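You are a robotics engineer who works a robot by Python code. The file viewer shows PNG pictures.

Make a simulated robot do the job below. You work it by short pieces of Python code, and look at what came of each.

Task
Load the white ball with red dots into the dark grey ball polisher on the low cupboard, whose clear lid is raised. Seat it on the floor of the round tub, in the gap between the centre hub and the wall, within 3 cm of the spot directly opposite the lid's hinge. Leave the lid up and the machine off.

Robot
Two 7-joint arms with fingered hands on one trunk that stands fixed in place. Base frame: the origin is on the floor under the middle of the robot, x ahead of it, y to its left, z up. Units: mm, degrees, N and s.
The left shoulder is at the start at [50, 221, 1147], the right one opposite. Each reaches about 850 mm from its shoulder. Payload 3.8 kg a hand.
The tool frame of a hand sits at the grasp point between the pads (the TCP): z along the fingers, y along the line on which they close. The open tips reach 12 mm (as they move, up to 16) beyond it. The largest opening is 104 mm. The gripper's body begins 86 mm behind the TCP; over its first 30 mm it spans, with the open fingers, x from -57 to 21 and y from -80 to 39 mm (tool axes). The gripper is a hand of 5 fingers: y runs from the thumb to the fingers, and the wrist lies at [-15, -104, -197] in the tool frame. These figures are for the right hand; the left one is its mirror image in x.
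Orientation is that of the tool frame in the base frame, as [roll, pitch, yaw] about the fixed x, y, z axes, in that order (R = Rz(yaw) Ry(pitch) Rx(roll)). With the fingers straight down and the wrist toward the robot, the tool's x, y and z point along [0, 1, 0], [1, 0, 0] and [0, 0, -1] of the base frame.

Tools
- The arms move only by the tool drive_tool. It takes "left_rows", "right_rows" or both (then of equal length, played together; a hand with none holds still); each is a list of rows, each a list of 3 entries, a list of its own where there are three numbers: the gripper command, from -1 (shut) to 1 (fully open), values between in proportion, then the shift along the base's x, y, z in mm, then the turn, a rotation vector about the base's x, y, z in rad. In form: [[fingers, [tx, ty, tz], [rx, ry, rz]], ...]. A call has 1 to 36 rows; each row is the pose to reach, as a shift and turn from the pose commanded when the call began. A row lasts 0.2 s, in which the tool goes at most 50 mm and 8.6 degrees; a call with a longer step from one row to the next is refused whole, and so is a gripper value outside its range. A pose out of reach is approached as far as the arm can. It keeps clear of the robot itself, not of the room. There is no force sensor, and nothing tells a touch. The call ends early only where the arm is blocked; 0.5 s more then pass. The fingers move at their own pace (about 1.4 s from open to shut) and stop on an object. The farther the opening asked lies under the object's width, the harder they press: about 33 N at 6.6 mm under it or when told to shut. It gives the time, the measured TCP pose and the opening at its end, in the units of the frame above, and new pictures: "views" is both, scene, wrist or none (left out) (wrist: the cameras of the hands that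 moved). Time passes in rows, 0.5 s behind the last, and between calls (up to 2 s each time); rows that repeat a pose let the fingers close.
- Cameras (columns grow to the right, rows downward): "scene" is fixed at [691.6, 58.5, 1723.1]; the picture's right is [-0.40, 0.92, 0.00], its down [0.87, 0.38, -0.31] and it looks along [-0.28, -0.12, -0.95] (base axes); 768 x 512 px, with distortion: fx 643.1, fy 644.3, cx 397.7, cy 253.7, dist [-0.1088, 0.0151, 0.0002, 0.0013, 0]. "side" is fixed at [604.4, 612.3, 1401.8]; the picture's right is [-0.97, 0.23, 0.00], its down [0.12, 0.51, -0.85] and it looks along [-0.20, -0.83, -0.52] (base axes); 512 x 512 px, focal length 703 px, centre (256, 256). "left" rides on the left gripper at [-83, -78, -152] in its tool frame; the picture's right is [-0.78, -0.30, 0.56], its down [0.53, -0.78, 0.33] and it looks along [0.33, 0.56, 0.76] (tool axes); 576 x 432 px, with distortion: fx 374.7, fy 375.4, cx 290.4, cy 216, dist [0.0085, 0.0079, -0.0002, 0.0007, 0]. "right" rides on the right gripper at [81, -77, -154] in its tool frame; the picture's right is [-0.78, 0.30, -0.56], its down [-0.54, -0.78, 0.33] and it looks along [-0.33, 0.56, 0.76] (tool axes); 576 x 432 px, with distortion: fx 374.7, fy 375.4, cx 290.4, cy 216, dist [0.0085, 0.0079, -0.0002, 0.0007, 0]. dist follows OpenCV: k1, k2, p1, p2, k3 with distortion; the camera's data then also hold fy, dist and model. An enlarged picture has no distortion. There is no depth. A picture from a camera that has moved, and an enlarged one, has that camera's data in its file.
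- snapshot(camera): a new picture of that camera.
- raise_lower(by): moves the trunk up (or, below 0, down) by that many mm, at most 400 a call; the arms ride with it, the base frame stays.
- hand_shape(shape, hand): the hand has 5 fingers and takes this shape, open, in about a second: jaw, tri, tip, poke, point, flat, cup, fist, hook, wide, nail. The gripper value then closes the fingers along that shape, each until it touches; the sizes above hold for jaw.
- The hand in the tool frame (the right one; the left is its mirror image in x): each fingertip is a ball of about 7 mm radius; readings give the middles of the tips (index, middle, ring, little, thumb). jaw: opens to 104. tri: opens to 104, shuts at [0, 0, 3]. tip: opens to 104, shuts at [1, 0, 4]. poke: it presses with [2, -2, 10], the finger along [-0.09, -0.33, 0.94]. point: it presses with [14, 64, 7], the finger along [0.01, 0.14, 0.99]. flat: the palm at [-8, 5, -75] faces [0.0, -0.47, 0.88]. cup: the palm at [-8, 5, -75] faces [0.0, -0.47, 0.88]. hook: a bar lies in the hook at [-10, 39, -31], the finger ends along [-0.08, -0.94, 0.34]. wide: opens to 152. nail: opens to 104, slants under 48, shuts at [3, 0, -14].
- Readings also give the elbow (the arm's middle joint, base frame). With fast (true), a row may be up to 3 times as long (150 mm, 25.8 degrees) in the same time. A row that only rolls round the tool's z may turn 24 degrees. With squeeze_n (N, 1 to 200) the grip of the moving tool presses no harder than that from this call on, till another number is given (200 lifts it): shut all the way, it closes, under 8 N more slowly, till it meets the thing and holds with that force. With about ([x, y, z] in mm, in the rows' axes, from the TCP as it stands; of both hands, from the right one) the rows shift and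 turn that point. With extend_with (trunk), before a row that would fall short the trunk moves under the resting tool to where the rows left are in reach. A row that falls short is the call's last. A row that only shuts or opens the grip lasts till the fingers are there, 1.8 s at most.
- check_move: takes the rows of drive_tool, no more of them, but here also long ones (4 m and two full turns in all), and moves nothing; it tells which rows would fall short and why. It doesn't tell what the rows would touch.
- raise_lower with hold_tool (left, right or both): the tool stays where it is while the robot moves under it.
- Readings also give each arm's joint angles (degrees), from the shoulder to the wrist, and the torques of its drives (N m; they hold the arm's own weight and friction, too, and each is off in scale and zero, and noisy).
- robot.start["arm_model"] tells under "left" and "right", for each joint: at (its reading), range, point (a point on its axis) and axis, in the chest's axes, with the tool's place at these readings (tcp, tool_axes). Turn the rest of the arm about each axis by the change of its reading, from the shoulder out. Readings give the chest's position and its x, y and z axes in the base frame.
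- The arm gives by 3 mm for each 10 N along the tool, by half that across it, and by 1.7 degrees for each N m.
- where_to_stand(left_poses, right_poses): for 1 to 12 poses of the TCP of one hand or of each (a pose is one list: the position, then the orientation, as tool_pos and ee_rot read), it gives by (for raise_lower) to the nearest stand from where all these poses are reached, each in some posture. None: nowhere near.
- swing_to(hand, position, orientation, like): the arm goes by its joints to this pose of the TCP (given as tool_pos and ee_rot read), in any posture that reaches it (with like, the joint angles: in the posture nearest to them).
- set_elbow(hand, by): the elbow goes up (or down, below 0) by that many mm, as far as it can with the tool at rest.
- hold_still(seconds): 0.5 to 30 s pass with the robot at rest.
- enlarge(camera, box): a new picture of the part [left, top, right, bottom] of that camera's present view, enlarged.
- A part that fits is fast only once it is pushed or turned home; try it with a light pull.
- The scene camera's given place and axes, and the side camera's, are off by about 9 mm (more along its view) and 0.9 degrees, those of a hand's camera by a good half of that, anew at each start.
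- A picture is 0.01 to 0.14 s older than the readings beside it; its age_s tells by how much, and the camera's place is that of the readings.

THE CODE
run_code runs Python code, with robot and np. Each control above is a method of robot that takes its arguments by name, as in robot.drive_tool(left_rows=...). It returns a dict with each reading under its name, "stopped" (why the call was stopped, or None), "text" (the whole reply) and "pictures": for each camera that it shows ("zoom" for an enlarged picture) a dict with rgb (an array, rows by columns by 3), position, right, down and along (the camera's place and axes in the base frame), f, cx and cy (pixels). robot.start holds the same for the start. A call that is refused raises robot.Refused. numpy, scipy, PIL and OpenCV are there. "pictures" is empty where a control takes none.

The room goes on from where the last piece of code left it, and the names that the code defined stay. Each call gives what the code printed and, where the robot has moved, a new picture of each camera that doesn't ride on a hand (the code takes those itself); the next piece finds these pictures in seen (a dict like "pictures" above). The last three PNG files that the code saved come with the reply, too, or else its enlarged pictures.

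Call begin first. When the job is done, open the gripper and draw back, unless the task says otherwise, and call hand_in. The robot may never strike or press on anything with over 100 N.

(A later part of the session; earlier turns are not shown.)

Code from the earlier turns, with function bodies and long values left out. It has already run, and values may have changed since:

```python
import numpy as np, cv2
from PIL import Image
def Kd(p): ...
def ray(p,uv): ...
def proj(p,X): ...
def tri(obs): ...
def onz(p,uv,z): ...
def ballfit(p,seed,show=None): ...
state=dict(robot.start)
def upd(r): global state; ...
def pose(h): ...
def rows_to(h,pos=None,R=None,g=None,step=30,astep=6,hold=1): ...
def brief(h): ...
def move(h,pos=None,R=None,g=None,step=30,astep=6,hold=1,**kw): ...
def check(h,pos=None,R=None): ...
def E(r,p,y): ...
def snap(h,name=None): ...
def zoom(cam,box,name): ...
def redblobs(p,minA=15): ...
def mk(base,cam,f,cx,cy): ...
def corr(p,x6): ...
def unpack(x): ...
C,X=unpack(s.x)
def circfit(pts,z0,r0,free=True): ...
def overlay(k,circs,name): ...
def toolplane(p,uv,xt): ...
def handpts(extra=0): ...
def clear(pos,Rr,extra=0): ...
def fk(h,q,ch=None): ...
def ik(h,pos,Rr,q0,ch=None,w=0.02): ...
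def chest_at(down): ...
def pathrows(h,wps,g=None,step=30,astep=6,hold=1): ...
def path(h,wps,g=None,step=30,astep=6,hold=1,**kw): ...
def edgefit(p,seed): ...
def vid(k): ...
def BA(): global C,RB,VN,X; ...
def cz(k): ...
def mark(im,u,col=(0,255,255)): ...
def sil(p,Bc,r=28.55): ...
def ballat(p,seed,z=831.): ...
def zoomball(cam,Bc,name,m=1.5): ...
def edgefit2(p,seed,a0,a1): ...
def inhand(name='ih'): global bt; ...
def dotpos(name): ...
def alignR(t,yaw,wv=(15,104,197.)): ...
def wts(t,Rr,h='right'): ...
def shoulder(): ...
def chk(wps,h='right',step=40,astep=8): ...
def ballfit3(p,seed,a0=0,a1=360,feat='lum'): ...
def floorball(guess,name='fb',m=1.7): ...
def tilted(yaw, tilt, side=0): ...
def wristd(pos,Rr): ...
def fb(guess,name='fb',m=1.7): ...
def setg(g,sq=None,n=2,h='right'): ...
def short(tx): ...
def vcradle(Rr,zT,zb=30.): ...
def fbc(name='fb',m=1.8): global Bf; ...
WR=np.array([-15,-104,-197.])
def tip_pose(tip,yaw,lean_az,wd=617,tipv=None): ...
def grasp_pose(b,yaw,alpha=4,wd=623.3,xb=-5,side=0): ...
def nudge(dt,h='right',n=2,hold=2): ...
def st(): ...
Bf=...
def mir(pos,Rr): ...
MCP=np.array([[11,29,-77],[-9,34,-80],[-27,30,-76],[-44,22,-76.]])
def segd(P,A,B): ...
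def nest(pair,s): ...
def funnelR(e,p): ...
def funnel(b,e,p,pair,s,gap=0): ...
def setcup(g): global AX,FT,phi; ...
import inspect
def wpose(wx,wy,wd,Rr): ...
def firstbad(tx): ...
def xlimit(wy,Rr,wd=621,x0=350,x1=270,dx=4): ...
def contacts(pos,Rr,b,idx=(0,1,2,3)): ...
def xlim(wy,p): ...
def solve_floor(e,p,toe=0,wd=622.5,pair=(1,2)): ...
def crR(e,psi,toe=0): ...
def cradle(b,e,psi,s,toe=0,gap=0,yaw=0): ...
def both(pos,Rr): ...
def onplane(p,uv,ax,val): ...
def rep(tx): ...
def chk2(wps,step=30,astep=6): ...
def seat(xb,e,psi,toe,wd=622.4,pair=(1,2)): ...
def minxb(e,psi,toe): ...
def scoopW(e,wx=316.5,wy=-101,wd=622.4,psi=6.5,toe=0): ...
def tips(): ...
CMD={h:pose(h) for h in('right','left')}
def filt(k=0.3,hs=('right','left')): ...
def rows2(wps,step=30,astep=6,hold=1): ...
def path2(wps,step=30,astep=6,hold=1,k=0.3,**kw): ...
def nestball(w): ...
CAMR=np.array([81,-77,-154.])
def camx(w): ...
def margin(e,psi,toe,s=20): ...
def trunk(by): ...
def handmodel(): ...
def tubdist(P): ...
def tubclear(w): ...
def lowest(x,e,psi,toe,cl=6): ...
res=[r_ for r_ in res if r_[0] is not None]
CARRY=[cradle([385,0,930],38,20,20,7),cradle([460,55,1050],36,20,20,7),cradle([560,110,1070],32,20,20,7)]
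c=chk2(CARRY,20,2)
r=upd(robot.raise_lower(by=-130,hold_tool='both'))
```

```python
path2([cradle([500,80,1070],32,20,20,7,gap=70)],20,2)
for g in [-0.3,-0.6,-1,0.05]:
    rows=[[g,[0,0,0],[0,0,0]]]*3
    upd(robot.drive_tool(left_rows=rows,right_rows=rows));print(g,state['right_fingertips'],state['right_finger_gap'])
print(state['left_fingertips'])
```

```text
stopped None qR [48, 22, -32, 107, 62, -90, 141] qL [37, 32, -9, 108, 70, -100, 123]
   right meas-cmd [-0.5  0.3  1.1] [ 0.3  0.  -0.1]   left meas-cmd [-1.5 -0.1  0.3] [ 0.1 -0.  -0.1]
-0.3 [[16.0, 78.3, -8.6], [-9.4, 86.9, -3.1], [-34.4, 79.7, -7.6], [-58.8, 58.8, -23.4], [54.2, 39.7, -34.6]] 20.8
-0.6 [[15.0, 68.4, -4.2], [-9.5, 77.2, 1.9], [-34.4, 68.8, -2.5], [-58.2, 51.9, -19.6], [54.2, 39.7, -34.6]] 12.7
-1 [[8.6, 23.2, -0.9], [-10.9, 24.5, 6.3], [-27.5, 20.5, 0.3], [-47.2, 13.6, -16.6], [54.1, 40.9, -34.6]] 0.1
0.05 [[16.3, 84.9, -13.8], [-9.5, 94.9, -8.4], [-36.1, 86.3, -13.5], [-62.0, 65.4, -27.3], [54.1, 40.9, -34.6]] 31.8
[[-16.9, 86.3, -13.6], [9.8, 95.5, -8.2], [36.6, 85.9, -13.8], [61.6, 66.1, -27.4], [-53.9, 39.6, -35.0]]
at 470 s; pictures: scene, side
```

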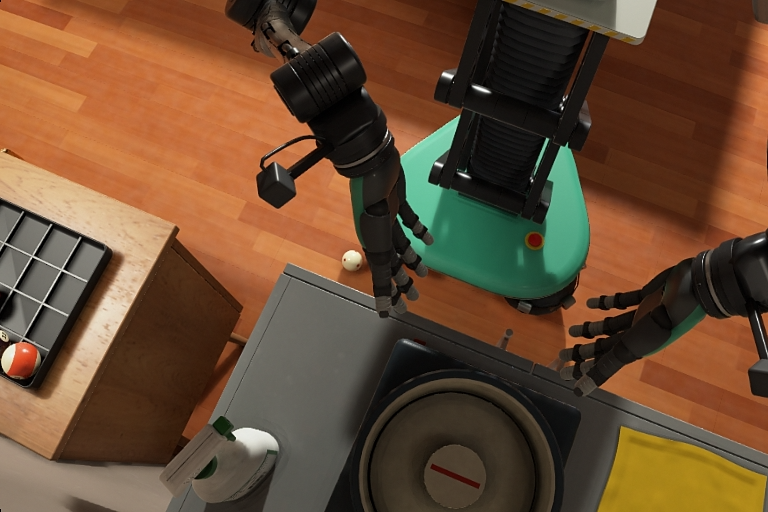

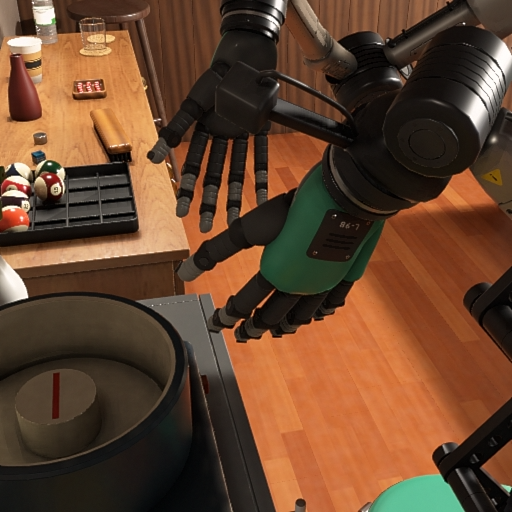

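```python
r=upd(robot.raise_lower(by=130,hold_tool='both'));print(r['stopped'])
w=[cradle([385,0,950],38,20,20,7,gap=40),cradle([352,0,825],38,20,20,7,gap=40)]
c=chk2(w,30,3);print(c)
assert c[1]=='ok'
path2(w,30,3)
trunk(-230);trunk(-125);trunk(state['trunk travel left (down, up)'][0])
tips()
```

```text
None
(12, 'ok')
stopped None qR [-1, 34, -39, 95, 63, -39, 103] qL [-10, 20, -22, 94, 56, -51, 93]
   right meas-cmd [-1.2  0.2 -0. ] [-0.1 -0.1 -0.1]   left meas-cmd [-2.6 -0.6 -0.3] [ 0.2 -0.  -0.1]
stopped None dt 3.3 chest [10.9, -0.9, 1153.6] [ 0.99  0.   -0.14] [-225.0, 231.0] shoulder [  50. -222. 1148.]
qR [-7, 27, -25, 102, 56, -46, 99] qL [-11, 17, -16, 102, 52, -54, 90]
   right meas-cmd [-0.5 -1.   2.2] [-0.   0.4 -0.2]   left meas-cmd [-1.4 -0.4  1.2] [-0.1 -0.4 -0.3]
stopped None dt 2.1 chest [63.3, 0.2, 1015.2] [ 0.95  0.   -0.32] [-100.0, 356.0] shoulder [ 101. -221. 1003.]
qR [-10, 22, -17, 113, 50, -51, 95] qL [-12, 14, -12, 113, 48, -56, 88]
   right meas-cmd [1.4 0.9 0.8] [ 0.2 -0.2  0.2]   left meas-cmd [0.6 0.6 1.9] [ 0.1 -0.2  0. ]
stopped None dt 1.8 chest [118.1, 0.5, 891.5] [ 0.86  0.   -0.51] [0.0, 456.0] shoulder [ 152. -221.  871.]
qR [-12, 18, -11, 125, 46, -55, 92] qL [-13, 13, -9, 125, 45, -57, 88]
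   right meas-cmd [-0.5 -0.8  0.9] [-0.1 -0.  -0.1]   left meas-cmd [ 0.4 -0.8 -1.4] [0.  0.1 0.2]
right wrist [ 285.9 -200.5  557.6] wd 341.7 tips [[388.9, -62.9, 355.9], [367.4, -57.1, 338.6], [339.1, -57.8, 340.4], [307.1, -64.6, 355.6], [411.3, -77.9, 411.3]] tq [-1.83, 0.05, -0.88, 8.24]
left wrist [284.8 199.1 554.6] wd 344.0 tips [[389.5, 61.1, 352.5], [367.1, 55.2, 335.5], [338.2, 56.2, 338.2], [307.3, 63.2, 352.4], [410.1, 76.2, 410.4]] tq [-0.44, -0.26, 0.32, 6.86]
at 483 s; pictures: scene, side
```

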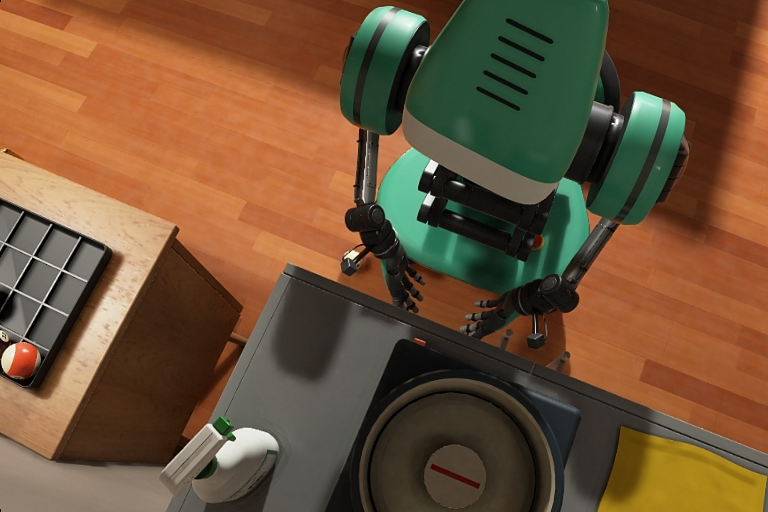

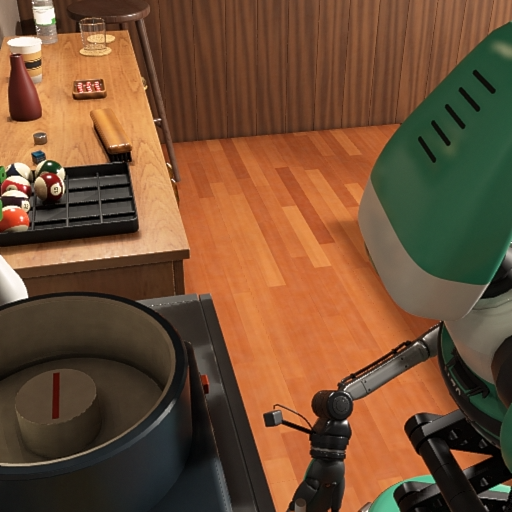

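```python
def pushpose(b,hd,e=21,psi=6.5,gap=0,wd=621.5,smax=5):
    b=np.array([b[0],b[1],28.6])
    for s in np.arange(smax,-12,-0.5):
        w=cradle(b,e,psi,s,0,gap,hd-90)
        if wristd(w[0],w[1])<=wd: break
    return w[0],w[1],s
def ballpath(b0,segs,ds=4):
    # segs: (length, heading at its end)
    b=np.array(b0[:2],float);hd=segs[0][1];out=[(b.copy(),hd)]
    for L,h1 in segs:
        n=max(1,int(round(L/ds)));h0=hd
        for i in range(1,n+1):
            hd=h0+(h1-h0)*i/n;b=b+L/n*np.array([np.cos(np.radians(hd)),np.sin(np.radians(hd))]);out.append((b.copy(),hd))
    return out
BP=ballpath([235.5,-299.6],[(20,52),(30,46),(38,46),(130,90),(120,90)],ds=12)
for b,hd in BP[::2]+BP[-1:]:
    p,R_,s=pushpose(b,hd);print(b.round(),round(hd),s,'wrist',(p+R_.apply(WR)).round(),'little mcp',(p+R_.apply(MCP[3])).round(),'cam',(p+R_.apply(CAMR)).round())
p0,R0,_=pushpose(*BP[0],gap=14)
wl=scoopW(15,wy=-125,wd=615)
wps=[(np.array([370,-130,300.]),crR(25,15,5))+tuple(mir(np.array([370,-90,300.]),crR(25,15,5))),
     (np.array([330,-300,230.]),R0)+tuple(mir(np.array([372,-60,180.]),crR(18,10))),
     (p0+[0,-15,70],R0,wl[2],wl[3])]
print(chk2(wps,30,5))
```

```text
[ 236. -300.] 52 5.0 wrist [ 153. -362.  275.] little mcp [ 174. -320.  105.] cam [ 245. -408.  242.]
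[ 248. -284.] 52 5.0 wrist [ 165. -346.  275.] little mcp [ 186. -304.  105.] cam [ 257. -392.  242.]
[ 268. -262.] 46 5.0 wrist [ 179. -315.  275.] little mcp [ 205. -275.  105.] cam [ 266. -370.  242.]
[ 286. -244.] 46 5.0 wrist [ 197. -297.  275.] little mcp [ 222. -257.  105.] cam [ 284. -352.  242.]
[ 302. -225.] 50 5.0 wrist [ 217. -285.  275.] little mcp [ 240. -243.  105.] cam [ 308. -334.  242.]
[ 315. -206.] 58 5.0 wrist [ 239. -276.  275.] little mcp [ 256. -232.  105.] cam [ 336. -312.  242.]
[ 326. -185.] 66 5.0 wrist [ 260. -265.  275.] little mcp [ 271. -219.  105.] cam [ 361. -287.  242.]
[ 333. -162.] 74 5.0 wrist [ 279. -251.  275.] little mcp [ 283. -204.  105.] cam [ 382. -259.  242.]
[ 337. -139.] 82 5.0 wrist [ 296. -234.  275.] little mcp [ 294. -187.  105.] cam [ 399. -228.  242.]
[ 338. -115.] 90 5.0 wrist [ 311. -215.  275.] little mcp [ 302. -169.  105.] cam [ 412. -195.  242.]
[338. -91.] 90 5.0 wrist [ 311. -191.  275.] little mcp [ 302. -145.  105.] cam [ 412. -171.  242.]
[338. -67.] 90 5.0 wrist [ 311. -167.  275.] little mcp [ 302. -121.  105.] cam [ 412. -147.  242.]
[338. -43.] 90 5.0 wrist [ 311. -143.  275.] little mcp [302. -97. 105.] cam [ 412. -123.  242.]
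[338. -19.] 90 1.0 wrist [ 311. -121.  279.] little mcp [302. -74. 109.] cam [ 412. -100.  245.]
[338.   5.] 90 -3.5 wrist [313. -98. 284.] little mcp [303. -51. 113.] cam [414. -77. 250.]
[338.   5.] 90 -3.5 wrist [313. -98. 284.] little mcp [303. -51. 113.] cam [414. -77. 250.]
(19, 'ok')
at 483 s; pictures: scene, side
```

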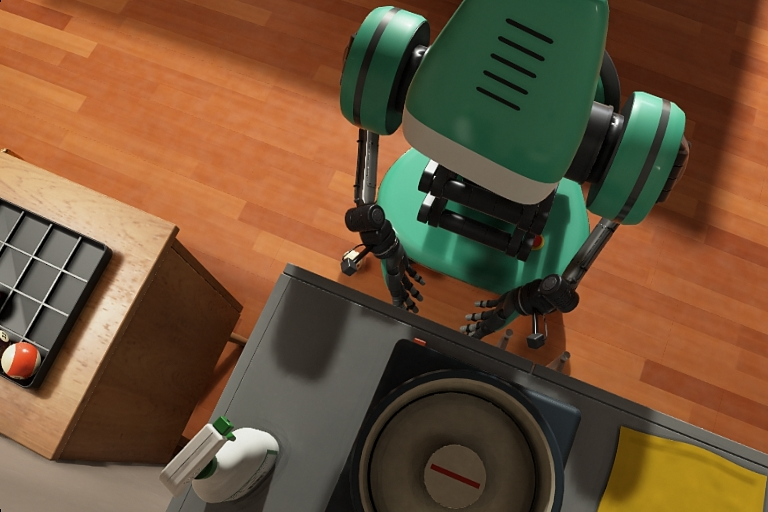

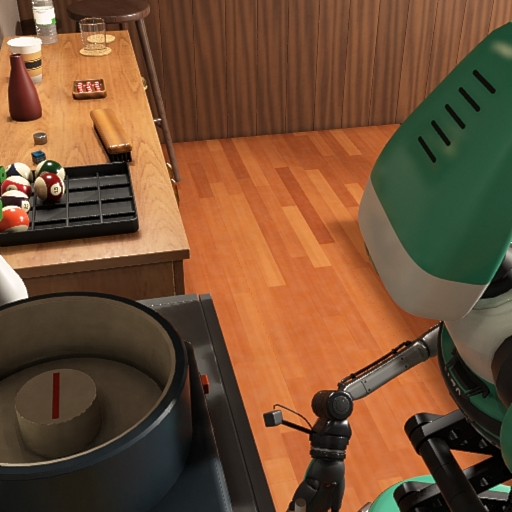

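```python
path2(wps,30,5);tips()
def keepL(p,R_): return (p,R_)+CMD['left']
P=[keepL(p0+[0,0,20],R0),keepL(p0,R0)]+[keepL(*pushpose(b,hd)[:2]) for b,hd in BP[:24]]
print(chk2(P,40,8))
pr=snap('right','r.png')
sc=corr(robot.snapshot(camera='scene')['pictures']['scene'],C['scene']);print(proj(sc,Bf),proj(corr(pr,C['right']),Bf))
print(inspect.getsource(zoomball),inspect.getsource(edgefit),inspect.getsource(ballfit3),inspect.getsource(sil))
```

```text
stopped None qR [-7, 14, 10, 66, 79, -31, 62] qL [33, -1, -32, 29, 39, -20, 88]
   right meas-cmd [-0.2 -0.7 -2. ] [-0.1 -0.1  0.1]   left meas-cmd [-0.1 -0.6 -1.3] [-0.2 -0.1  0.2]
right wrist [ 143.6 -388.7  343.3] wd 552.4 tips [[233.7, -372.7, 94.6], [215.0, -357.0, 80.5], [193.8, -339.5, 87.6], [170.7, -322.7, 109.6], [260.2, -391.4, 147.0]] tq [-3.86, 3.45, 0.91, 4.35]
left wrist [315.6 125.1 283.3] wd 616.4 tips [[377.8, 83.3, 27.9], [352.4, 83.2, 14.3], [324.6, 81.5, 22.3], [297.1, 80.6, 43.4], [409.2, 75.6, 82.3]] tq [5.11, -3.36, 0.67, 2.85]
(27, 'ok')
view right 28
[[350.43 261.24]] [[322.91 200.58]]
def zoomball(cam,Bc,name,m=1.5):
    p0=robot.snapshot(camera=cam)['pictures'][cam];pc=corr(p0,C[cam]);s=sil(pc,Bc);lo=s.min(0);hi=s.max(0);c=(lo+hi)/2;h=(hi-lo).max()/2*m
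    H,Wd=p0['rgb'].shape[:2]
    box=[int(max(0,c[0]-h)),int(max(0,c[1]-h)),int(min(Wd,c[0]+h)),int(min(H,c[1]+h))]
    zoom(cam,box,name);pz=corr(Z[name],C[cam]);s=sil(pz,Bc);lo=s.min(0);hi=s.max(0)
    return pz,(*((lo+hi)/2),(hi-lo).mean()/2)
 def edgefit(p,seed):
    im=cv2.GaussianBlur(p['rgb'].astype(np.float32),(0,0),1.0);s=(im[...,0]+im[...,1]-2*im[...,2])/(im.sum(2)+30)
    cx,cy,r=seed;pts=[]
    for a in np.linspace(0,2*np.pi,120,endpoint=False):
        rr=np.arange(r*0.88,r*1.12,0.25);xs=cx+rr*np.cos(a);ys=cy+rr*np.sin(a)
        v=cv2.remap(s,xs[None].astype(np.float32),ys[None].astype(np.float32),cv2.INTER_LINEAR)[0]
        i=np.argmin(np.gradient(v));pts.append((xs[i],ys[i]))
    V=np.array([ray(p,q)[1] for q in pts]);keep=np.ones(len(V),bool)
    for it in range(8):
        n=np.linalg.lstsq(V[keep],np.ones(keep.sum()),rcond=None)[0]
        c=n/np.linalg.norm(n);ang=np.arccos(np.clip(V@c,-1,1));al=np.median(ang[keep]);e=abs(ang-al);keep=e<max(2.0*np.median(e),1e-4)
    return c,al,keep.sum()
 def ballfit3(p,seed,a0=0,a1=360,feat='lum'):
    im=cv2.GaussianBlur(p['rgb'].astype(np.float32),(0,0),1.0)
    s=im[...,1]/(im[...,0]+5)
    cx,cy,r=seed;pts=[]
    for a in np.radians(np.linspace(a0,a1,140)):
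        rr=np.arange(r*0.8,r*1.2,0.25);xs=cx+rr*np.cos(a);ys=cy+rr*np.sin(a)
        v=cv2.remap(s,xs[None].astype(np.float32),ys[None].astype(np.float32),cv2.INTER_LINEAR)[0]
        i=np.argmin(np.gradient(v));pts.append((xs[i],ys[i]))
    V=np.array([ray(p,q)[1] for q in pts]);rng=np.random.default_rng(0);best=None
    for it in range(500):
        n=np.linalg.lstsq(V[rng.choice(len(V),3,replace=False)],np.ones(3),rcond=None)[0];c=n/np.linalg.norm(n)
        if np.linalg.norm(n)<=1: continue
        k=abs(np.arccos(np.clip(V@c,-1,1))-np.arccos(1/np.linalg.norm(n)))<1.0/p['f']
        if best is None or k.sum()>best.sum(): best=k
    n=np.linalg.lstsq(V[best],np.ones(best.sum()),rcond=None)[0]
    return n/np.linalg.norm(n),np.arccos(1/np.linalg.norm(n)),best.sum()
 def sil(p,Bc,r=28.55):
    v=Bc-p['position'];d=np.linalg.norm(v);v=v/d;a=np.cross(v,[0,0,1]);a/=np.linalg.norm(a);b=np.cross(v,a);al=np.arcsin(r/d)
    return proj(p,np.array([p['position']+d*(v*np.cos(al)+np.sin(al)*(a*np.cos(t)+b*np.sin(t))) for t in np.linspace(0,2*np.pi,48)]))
at 488 s; pictures: scene, side, r.png
```

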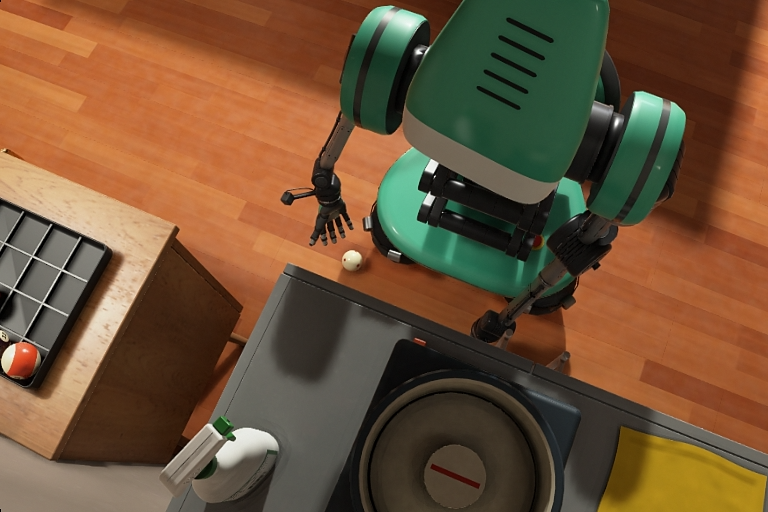

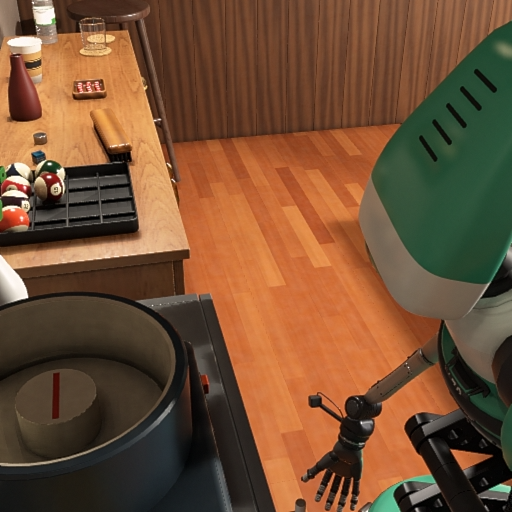

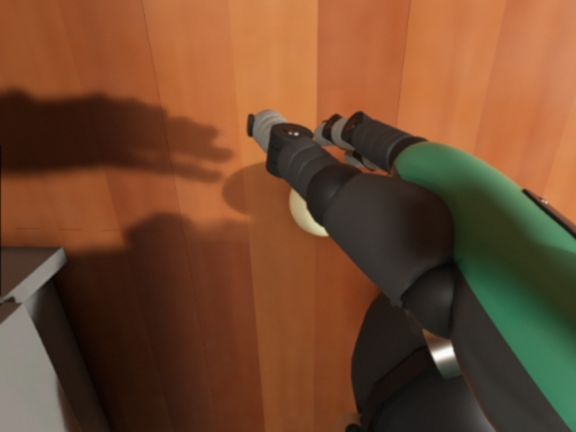

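```python
def over(cam,b,name,m=2.2,col=(0,255,255)):
    b=np.array(b,float);pz,seed=zoomball(cam,b,name,m);im=pz['rgb'].copy()
    if im.mean()<70: im=np.clip((im/255.)**0.7*255,0,255).astype(np.uint8)
    for u in sil(pz,b): cv2.circle(im,(int(round(u[0])),int(round(u[1]))),1,col,-1)
    Image.fromarray(im).save(name+'.png');return pz
def path1(h,wps,step=30,astep=6,hold=1,k=0.3):
    W=[(p,R_)+CMD['left'] if h=='right' else CMD['right']+(p,R_) for p,R_ in wps]
    rr=rows2(W,step,astep,hold);r=upd(robot.drive_tool(**{h+'_rows':rr[h+'_rows']}));CMD[h]=(np.array(wps[-1][0],float),wps[-1][1])
    print('stopped',r['stopped'],'q',np.round(state[h+'_joint angles']).astype(int).tolist(),'tq',state[h+'_joint torques'][:4],end='');filt(1 if r['stopped'] else k,(h,));return r
path1('right',[(p0+[0,-3,25],R0),(p0,R0)],12,4)
tips()
over('right',Bf,'a');over('scene',Bf,'b',4)
```

```text
stopped None q [14, 10, 17, 30, 93, -33, 29] tq [-1.77, 4.35, 0.2, 2.44]   right meas-cmd [ 0.7  1.2 -2. ] [-0.1 -0.1  0.2]
right wrist [ 144.6 -372.   273.3] wd 615.2 tips [[234.7, -355.8, 24.6], [216.0, -340.1, 10.5], [194.7, -322.7, 17.6], [171.6, -306.0, 39.6], [261.3, -374.5, 77.0]] tq [-1.77, 4.35, 0.2, 2.44]
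left wrist [315.2 124.6 283.1] wd 616.5 tips [[377.5, 83.5, 27.6], [352.2, 83.4, 14.0], [324.4, 81.5, 22.0], [296.9, 80.5, 43.1], [409.0, 75.9, 82.0]] tq [4.48, -2.79, 0.64, 3.39]
at 490 s; pictures: scene, side, a.png, b.png
```

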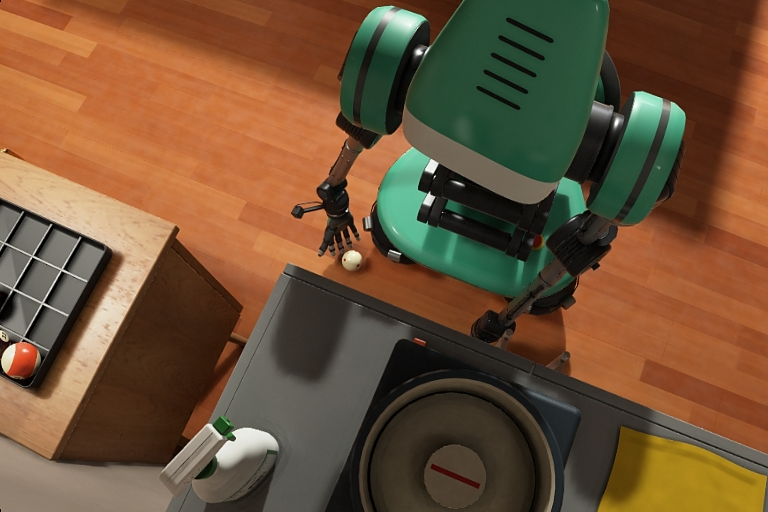

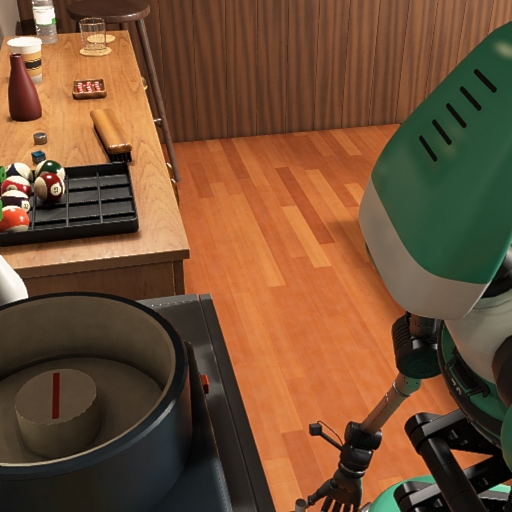

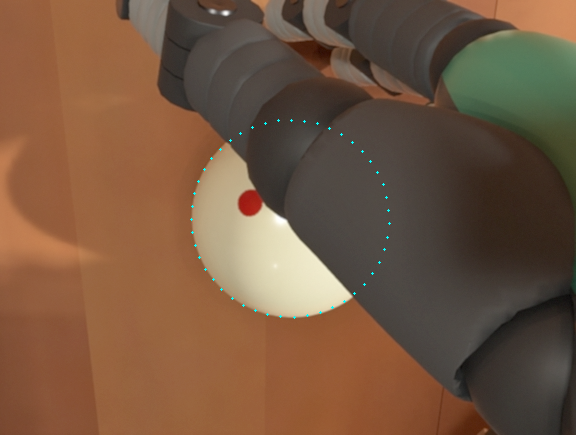

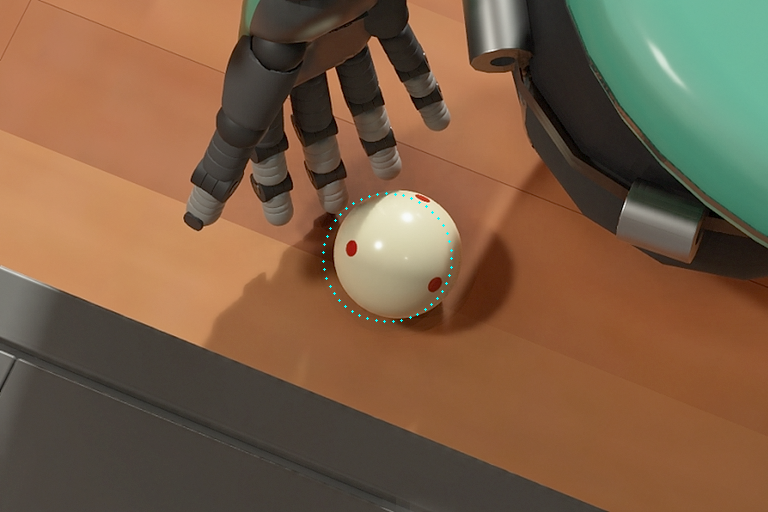

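```python
BP=ballpath([235.5,-299.6],[(20,52),(30,46),(42,46),(130,90),(116,90)],ds=3)
print(len(BP),BP[-1])
def pushseg(i0,i1,**kw):
    W=[pushpose(b,hd,smax=3,**kw)[:2] for b,hd in BP[i0:i1]]
    path1('right',W,3.6,1.5,hold=1,k=0.2);b=np.append(BP[i1-1][0],28.6);print('ball should be',b,BP[i1-1][1]);return b
b=pushseg(0,17)
over('right',b,'a');over('scene',b,'b',4)
```

```text
114 (array([343.24,   2.92]), 90.0)
stopped None q [11, 6, 11, 41, 85, -24, 47] tq [-1.19, 2.04, -0.18, 3.72]   right meas-cmd [-0.6 -1.3 -2.3] [-0.1  0.   0.2]
ball should be [ 265.52 -263.47   28.6 ] 46.6
at 494 s; pictures: scene, side, a.png, b.png
```

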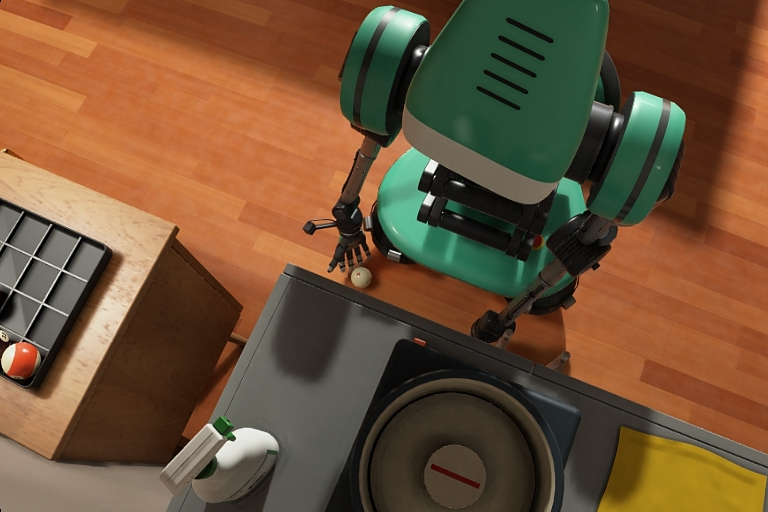

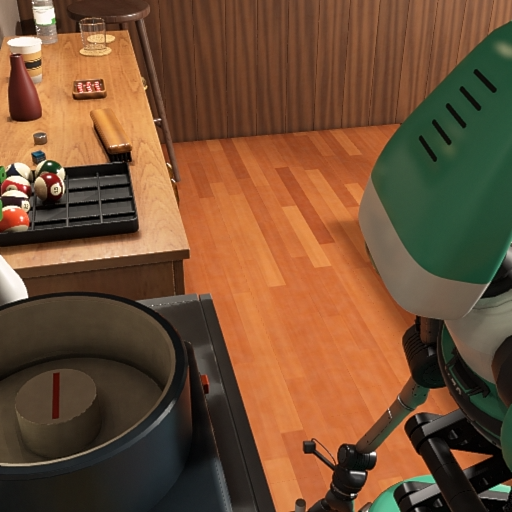

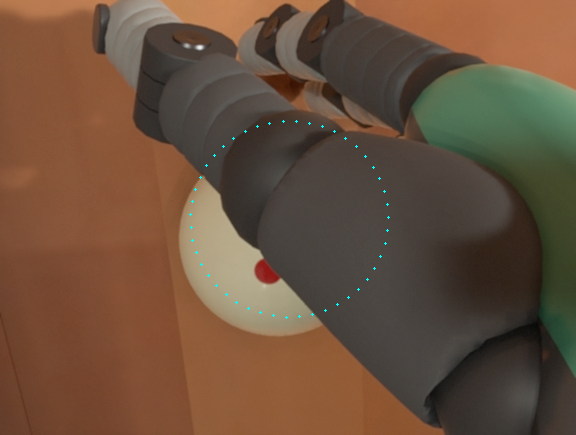

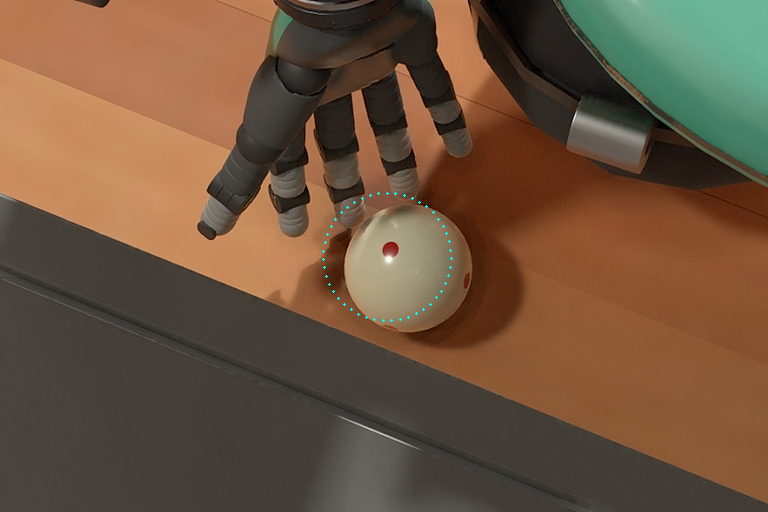

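```python
def ballmask(im):
    f=cv2.GaussianBlur(im.astype(np.float32),(0,0),1.2);return f
def arcfit(cam,guess,name,rng=16,m=2.2):
    g=np.array(guess,float);pz,seed=zoomball(cam,g,name,m);f=ballmask(pz['rgb'])
    lum=f.sum(2);gr=f[...,1]/(f[...,0]+5)
    def samp(a,P): return cv2.remap(a,P[None,:,0].astype(np.float32),P[None,:,1].astype(np.float32),cv2.INTER_LINEAR,borderMode=cv2.BORDER_REPLICATE)[0]
    def score(b):
        s=sil(pz,b);c=s.mean(0);d=(s-c)/np.linalg.norm(s-c,axis=1)[:,None]
        a,o=s-d*2.5,s+d*2.5
        return (np.clip(samp(gr,a)-samp(gr,o),0,0.2)*(samp(f[...,1],a)>samp(f[...,1],o)*1.1)).sum()
    best=g
    for st_,n in [(1.5,int(rng/1.5)),(0.4,4)]:
        c=[best+[i*st_,j*st_,0] for i in range(-n,n+1) for j in range(-n,n+1)];sc_=[score(b) for b in c];best=c[int(np.argmax(sc_))]
    im=pz['rgb'].copy()
    if im.mean()<70: im=np.clip((im/255.)**0.7*255,0,255).astype(np.uint8)
    for u in sil(pz,best): cv2.circle(im,(int(round(u[0])),int(round(u[1]))),1,(0,255,255),-1)
    Image.fromarray(im).save(name+'.png');print(cam,'ball',best.round(1),'score %.2f'%max(sc_),'vs guess',(best-g).round(1));return best
arcfit('right',b,'a')
b=pushseg(17,45)
arcfit('right',b,'b')
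```

```text
right ball [ 269.6 -257.1   28.6] score 4.39 vs guess [4.1 6.4 0. ]
stopped None q [18, 5, 1, 42, 68, -23, 60] tq [1.07, 0.77, -0.3, 3.81]   right meas-cmd [-0.4 -0.1 -0.2] [-0.1  0.2 -0.2]
ball should be [ 320.29 -199.71   28.6 ] 59.30232558139535
right ball [ 321.4 -197.8   28.6] score 3.78 vs guess [1.1 1.9 0. ]
at 500 s; pictures: scene, side, a.png, b.png
```

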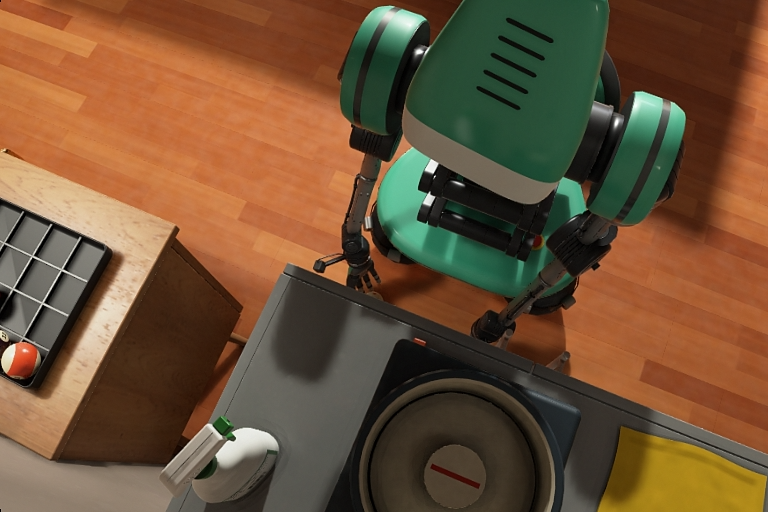

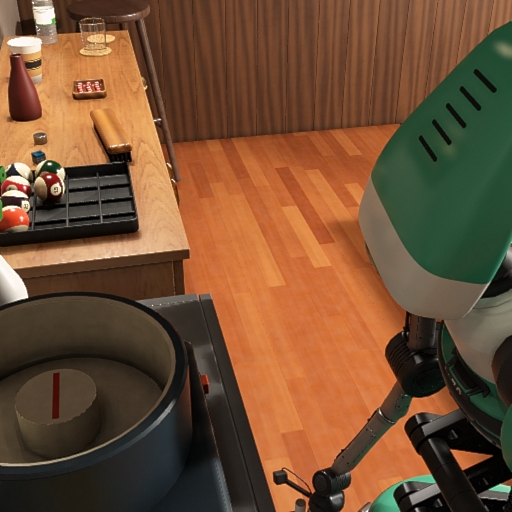

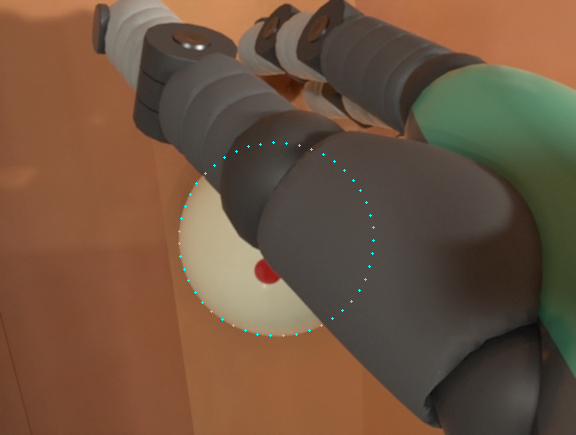

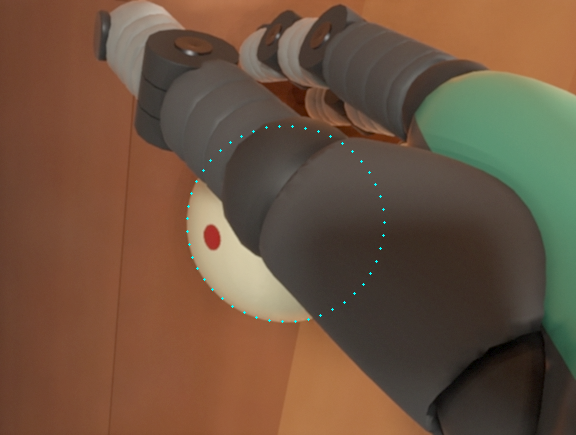

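```python
b=pushseg(45,78)
arcfit('right',b,'b');pl_=snap('left','l.png')
```

```text
stopped None q [31, 2, -11, 30, 56, -29, 53] tq [4.04, -1.12, -0.64, 3.8]   right meas-cmd [ 0.2  0.8 -0.5] [-0.1  0.1 -0.3]
ball should be [ 343.24 -104.16   28.6 ] 90.0
right ball [344.3 -89.9  28.6] score 4.71 vs guess [ 1.1 14.3  0. ]
view left 14
at 508 s; pictures: scene, side, b.png, l.png
```

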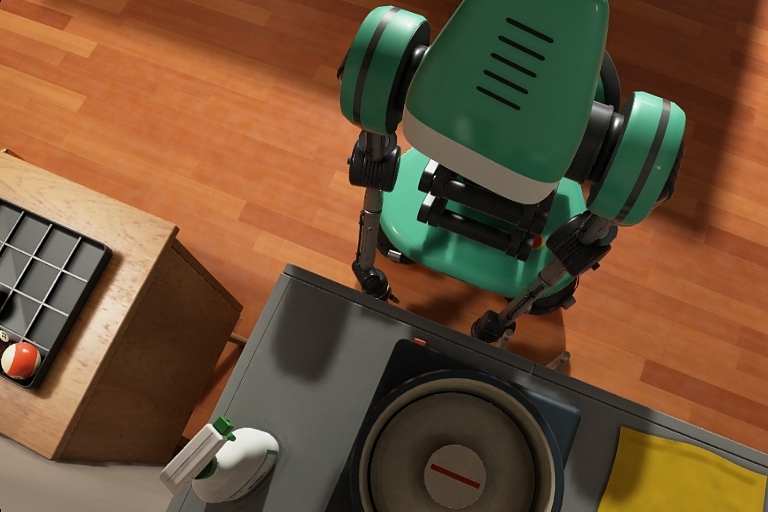

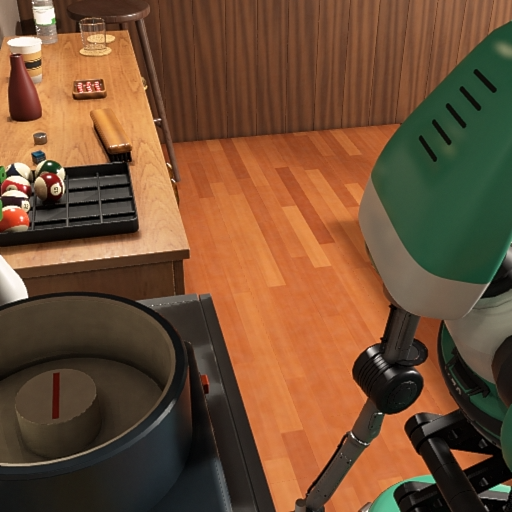

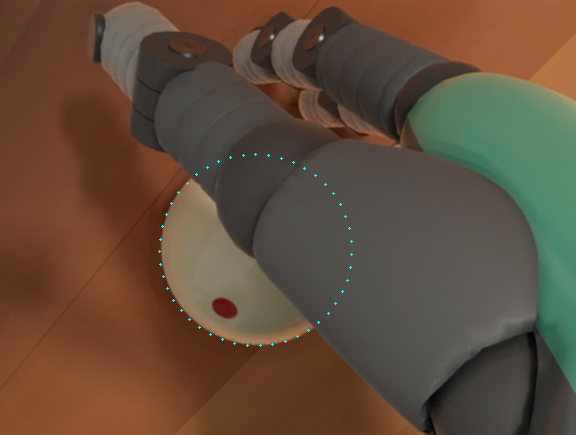

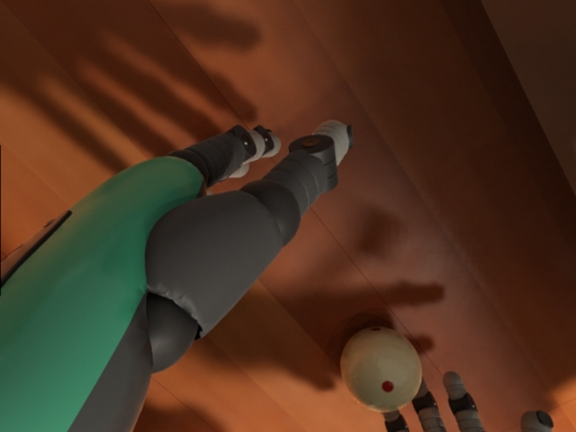

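```python
arcfit('left',[344,-90,28.6],'a',rng=9)
wl=scoopW(17)
path1('left',[(wl[2],wl[3])],6,1)
ys=list(np.arange(-99,-90,4.))+list(np.arange(-89,-28,2.))
W=[pushpose([342.8,y],90,smax=3,wd=622.3)[:2] for y in ys];print(len(W))
path1('right',W,4.9,1.5,hold=1,k=0.2)
b=np.array([342.8,ys[-1],28.6])
arcfit('right',b,'a');arcfit('left',b,'b');tips()
```

```text
left ball [342.5 -93.   28.6] score 6.28 vs guess [-1.5 -3.   0. ]
stopped stopped in row 3 (left hand): the arm was blocked (arm near the robot's body); the commanded pose is now the measured one q [34, -2, -32, 27, 39, -19, 87] tq [5.1, -3.62, 0.36, 3.03]   left meas-cmd [-0.3 27.1 -1.5] [ 1.9 -0.1  0.3]
34
stopped stopped in row 18 (right hand): the arm was blocked (arm near the robot's body); the commanded pose is now the measured one q [32, -2, -12, 27, 52, -26, 56] tq [2.25, -2.49, -1.13, 4.08]   right meas-cmd [  0.1 -38.3  -1.6] [-0.1  0.1 -0.2]
right ball [353.3 -38.   28.6] score 0.39 vs guess [10.5 -9.   0. ]
left ball [357.4 -43.3  28.6] score 0.76 vs guess [ 14.6 -14.3   0. ]
right wrist [ 316.  -167.7  276. ] wd 618.2 tips [[376.7, -100.3, 27.0], [352.2, -99.3, 13.0], [324.7, -98.5, 20.2], [296.3, -99.3, 42.3], [409.3, -98.9, 79.3]] tq [2.25, -2.49, -1.13, 4.08]
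left wrist [315.2 121.4 283.7] wd 616.5 tips [[377.5, 80.2, 28.2], [352.1, 80.1, 14.6], [324.3, 78.3, 22.6], [296.8, 77.3, 43.7], [408.9, 72.5, 82.6]] tq [4.74, -3.34, 0.48, 3.11]
at 513 s; pictures: scene, side, a.png, b.png
```

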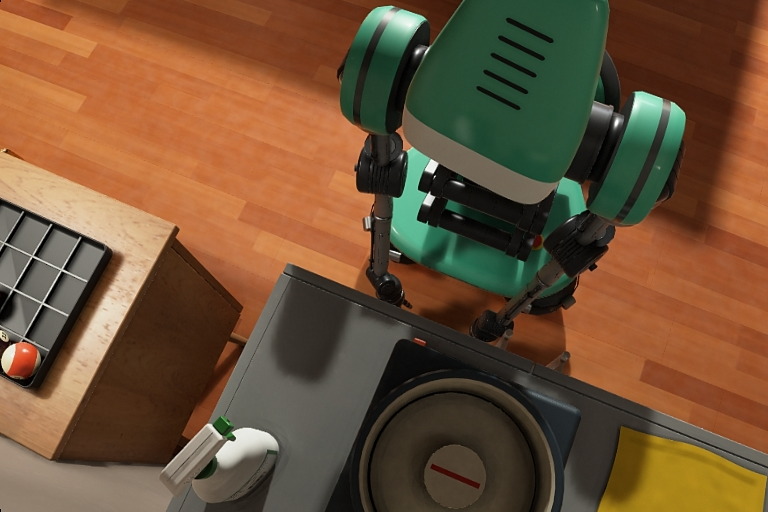

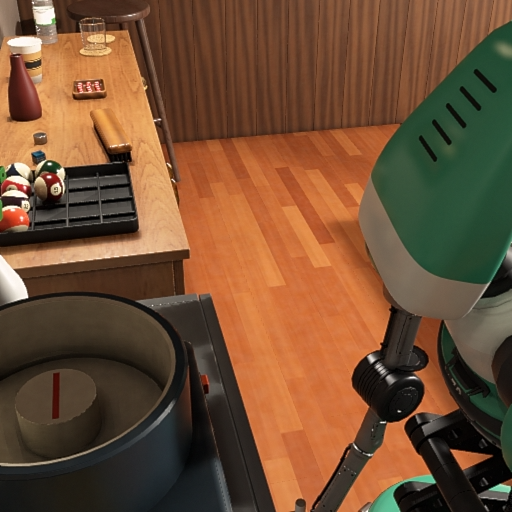

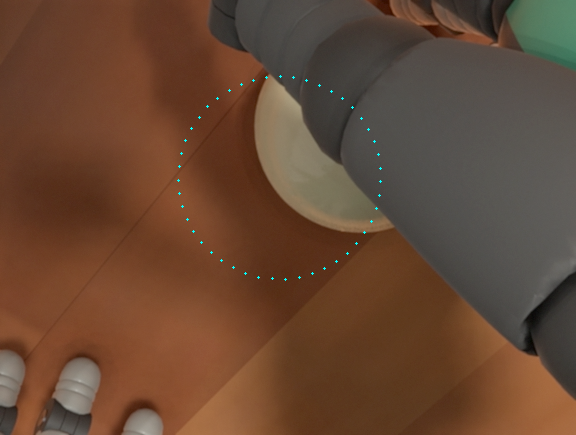

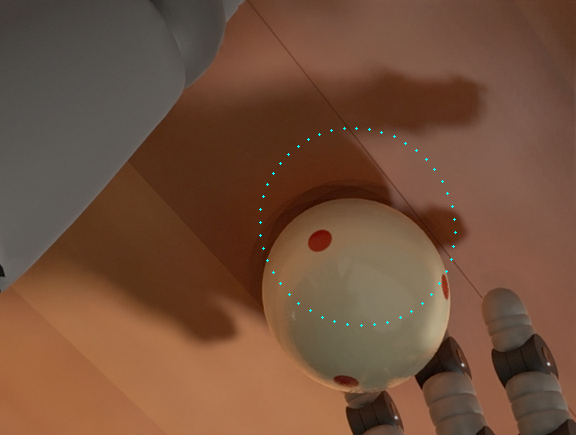

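```python
bR=arcfit('right',[343,-62,28.6],'a');bL=arcfit('left',[343,-62,28.6],'b',rng=9)
print(state['right_elbow'],state['left_elbow'],state['right_joint angles'],state['left_joint angles'])
def chk1(h,wps,step=30,astep=6):
    W=[(p,R_)+CMD['left'] if h=='right' else CMD['right']+(p,R_) for p,R_ in wps]
    rr=rows2(W,step,astep,0)[h+'_rows'];tx=robot.check_move(**{h+'_rows':rr})['text'];return len(rr),tx.split('\n')[0][:420]
wl=scoopW(17);print(chk1('left',[(wl[2],wl[3])],6,1))
W=[pushpose([342.8,y],90,smax=3,wd=622.3)[:2] for y in np.arange(-64,2,2.)];print(chk1('right',W,4.9,1.5))
```

```text
right ball [346.  -63.5  28.6] score 4.01 vs guess [ 3.  -1.5  0. ]
left ball [343.  -64.6  28.6] score 6.89 vs guess [ 0.  -2.6  0. ]
[187.7, -203.0, 578.1] [196.8, 194.4, 579.5] [32.3, -2.1, -12.3, 26.8, 52.3, -25.9, 56.2] [33.9, -1.9, -31.5, 27.1, 39.0, -19.1, 86.9]
(5, 'every row is in reach')
(33, 'every row is in reach')
at 513 s; pictures: scene, side, a.png, b.png
```

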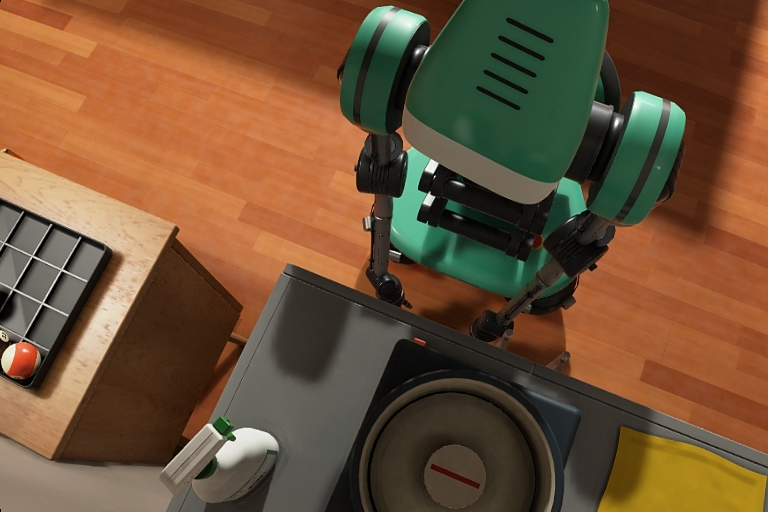

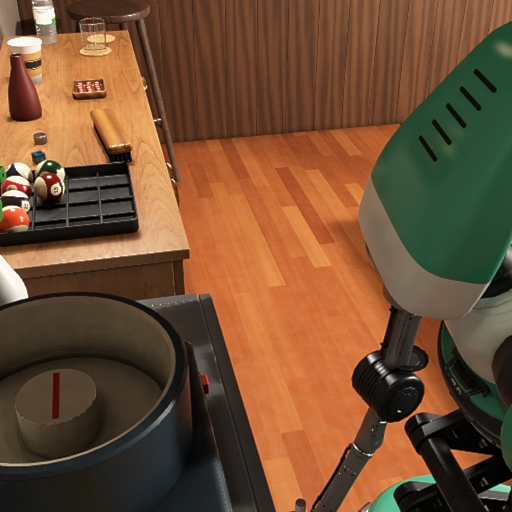

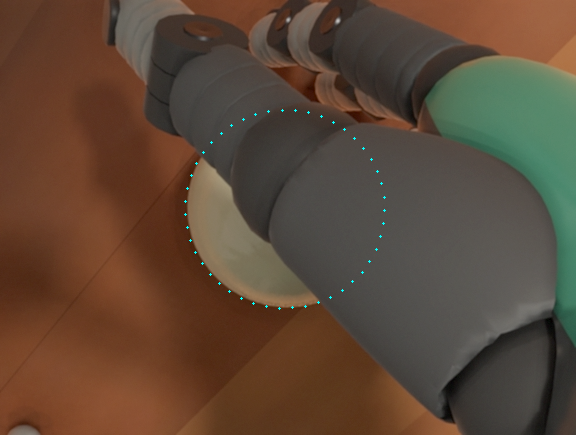

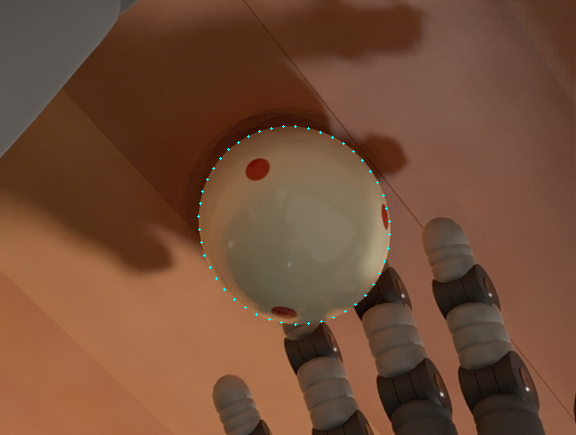

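```python
wl=scoopW(17)
r=path2([CMD['right']+(wl[2],wl[3])],10,2);print(r['text'][:300]);tips();print(state['left_elbow'])
```

```text
stopped None qR [32, -2, -12, 27, 52, -26, 56] qL [45, -4, -80, 15, 94, -10, 81]
   right meas-cmd [-0.5 -0.2  0.5] [ 0.   0.1 -0.1]   left meas-cmd [-1.5  0.8 -0.9] [ 0.1  0.2 -0.2]
t: 515.2
left_tool_pos: [354.5, -6.8, 89.8]
left_ee_rot: [-122.7, 6.0, -178.3]
left_finger_gap: 33.0
left_shape: cup
left_fingertips: [[-16.9, 86.3, -13.6], [9.8, 95.5, -8.2], [36.6, 85.9, -13.8], [61.6, 66.1, -27.4], [-53.9, 39.6, -35.0]]
left_joint angles: [44.9, -3.5, -80.0, 14.7, 93.7, -9.8, 81.
right wrist [ 315.6 -167.9  276.6] wd 618.0 tips [[376.0, -100.6, 27.5], [351.5, -99.5, 13.5], [324.0, -98.6, 20.7], [295.6, -99.4, 42.9], [408.7, -99.2, 79.7]] tq [4.02, -2.3, -0.96, 4.09]
left wrist [316.1 101.7 281.1] wd 623.1 tips [[376.4, 51.9, 26.6], [351.0, 51.6, 13.3], [323.2, 50.3, 21.5], [295.8, 50.3, 42.8], [408.1, 45.7, 81.1]] tq [5.62, -4.62, 0.81, 1.71]
[228.2, 174.1, 589.5]
at 515 s; pictures: scene, side
```

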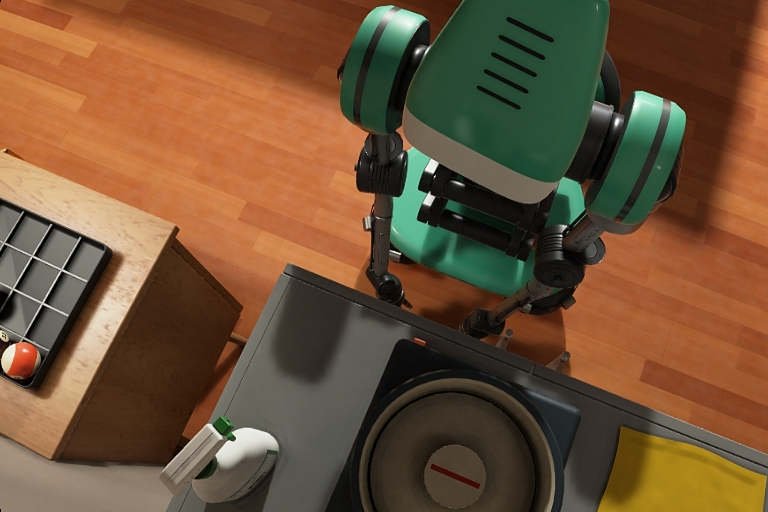

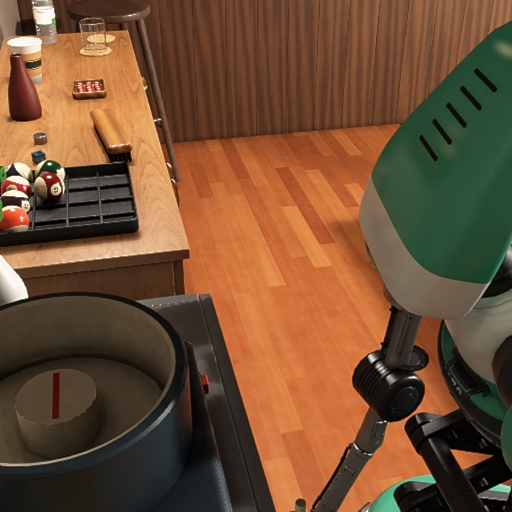

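```python
pR,RR_=CMD['right']
path2([(pR+[0,-14,3],RR_)+CMD['left']],5,2)
print(state['right_elbow'])
r=upd(robot.set_elbow(hand='right',by=14));print(r['stopped'],r['text'][:200].replace('\n',' | '));print(state['right_joint angles'],state['right_elbow']);filt(0.3)
arcfit('left',[343,-64,28.6],'b',rng=6)
```

```text
stopped None qR [30, 0, -12, 32, 51, -28, 59] qL [45, -4, -80, 15, 94, -10, 81]
   right meas-cmd [-0.2  1.2  0.8] [ 0.   0.1 -0.1]   left meas-cmd [-1.   0.3 -0.6] [ 0.   0.2 -0.1]
[176.5, -213.2, 579.1]
None t: 517.9 | left_tool_pos: [354.8, -7.1, 89.3] | left_ee_rot: [-122.7, 6.0, -178.1] | left_finger_gap: 33.0 | left_shape: cup | left_fingertips: [[-16.9, 86.3, -13.6], [9.8, 95.5, -8.2], [36.6, 85.9, -13.8], [61
[42.1, 12.7, -75.7, 32.2, 103.0, -12.6, 69.4] [216.4, -256.3, 586.2]
   right meas-cmd [-0.1  0.8  0.5] [-0.1 -0.   0. ]   left meas-cmd [-0.5  0.1 -0.9] [0.  0.1 0.1]
left ball [343.7 -64.4  28.6] score 6.69 vs guess [ 0.7 -0.4  0. ]
at 518 s; pictures: scene, side, b.png
```

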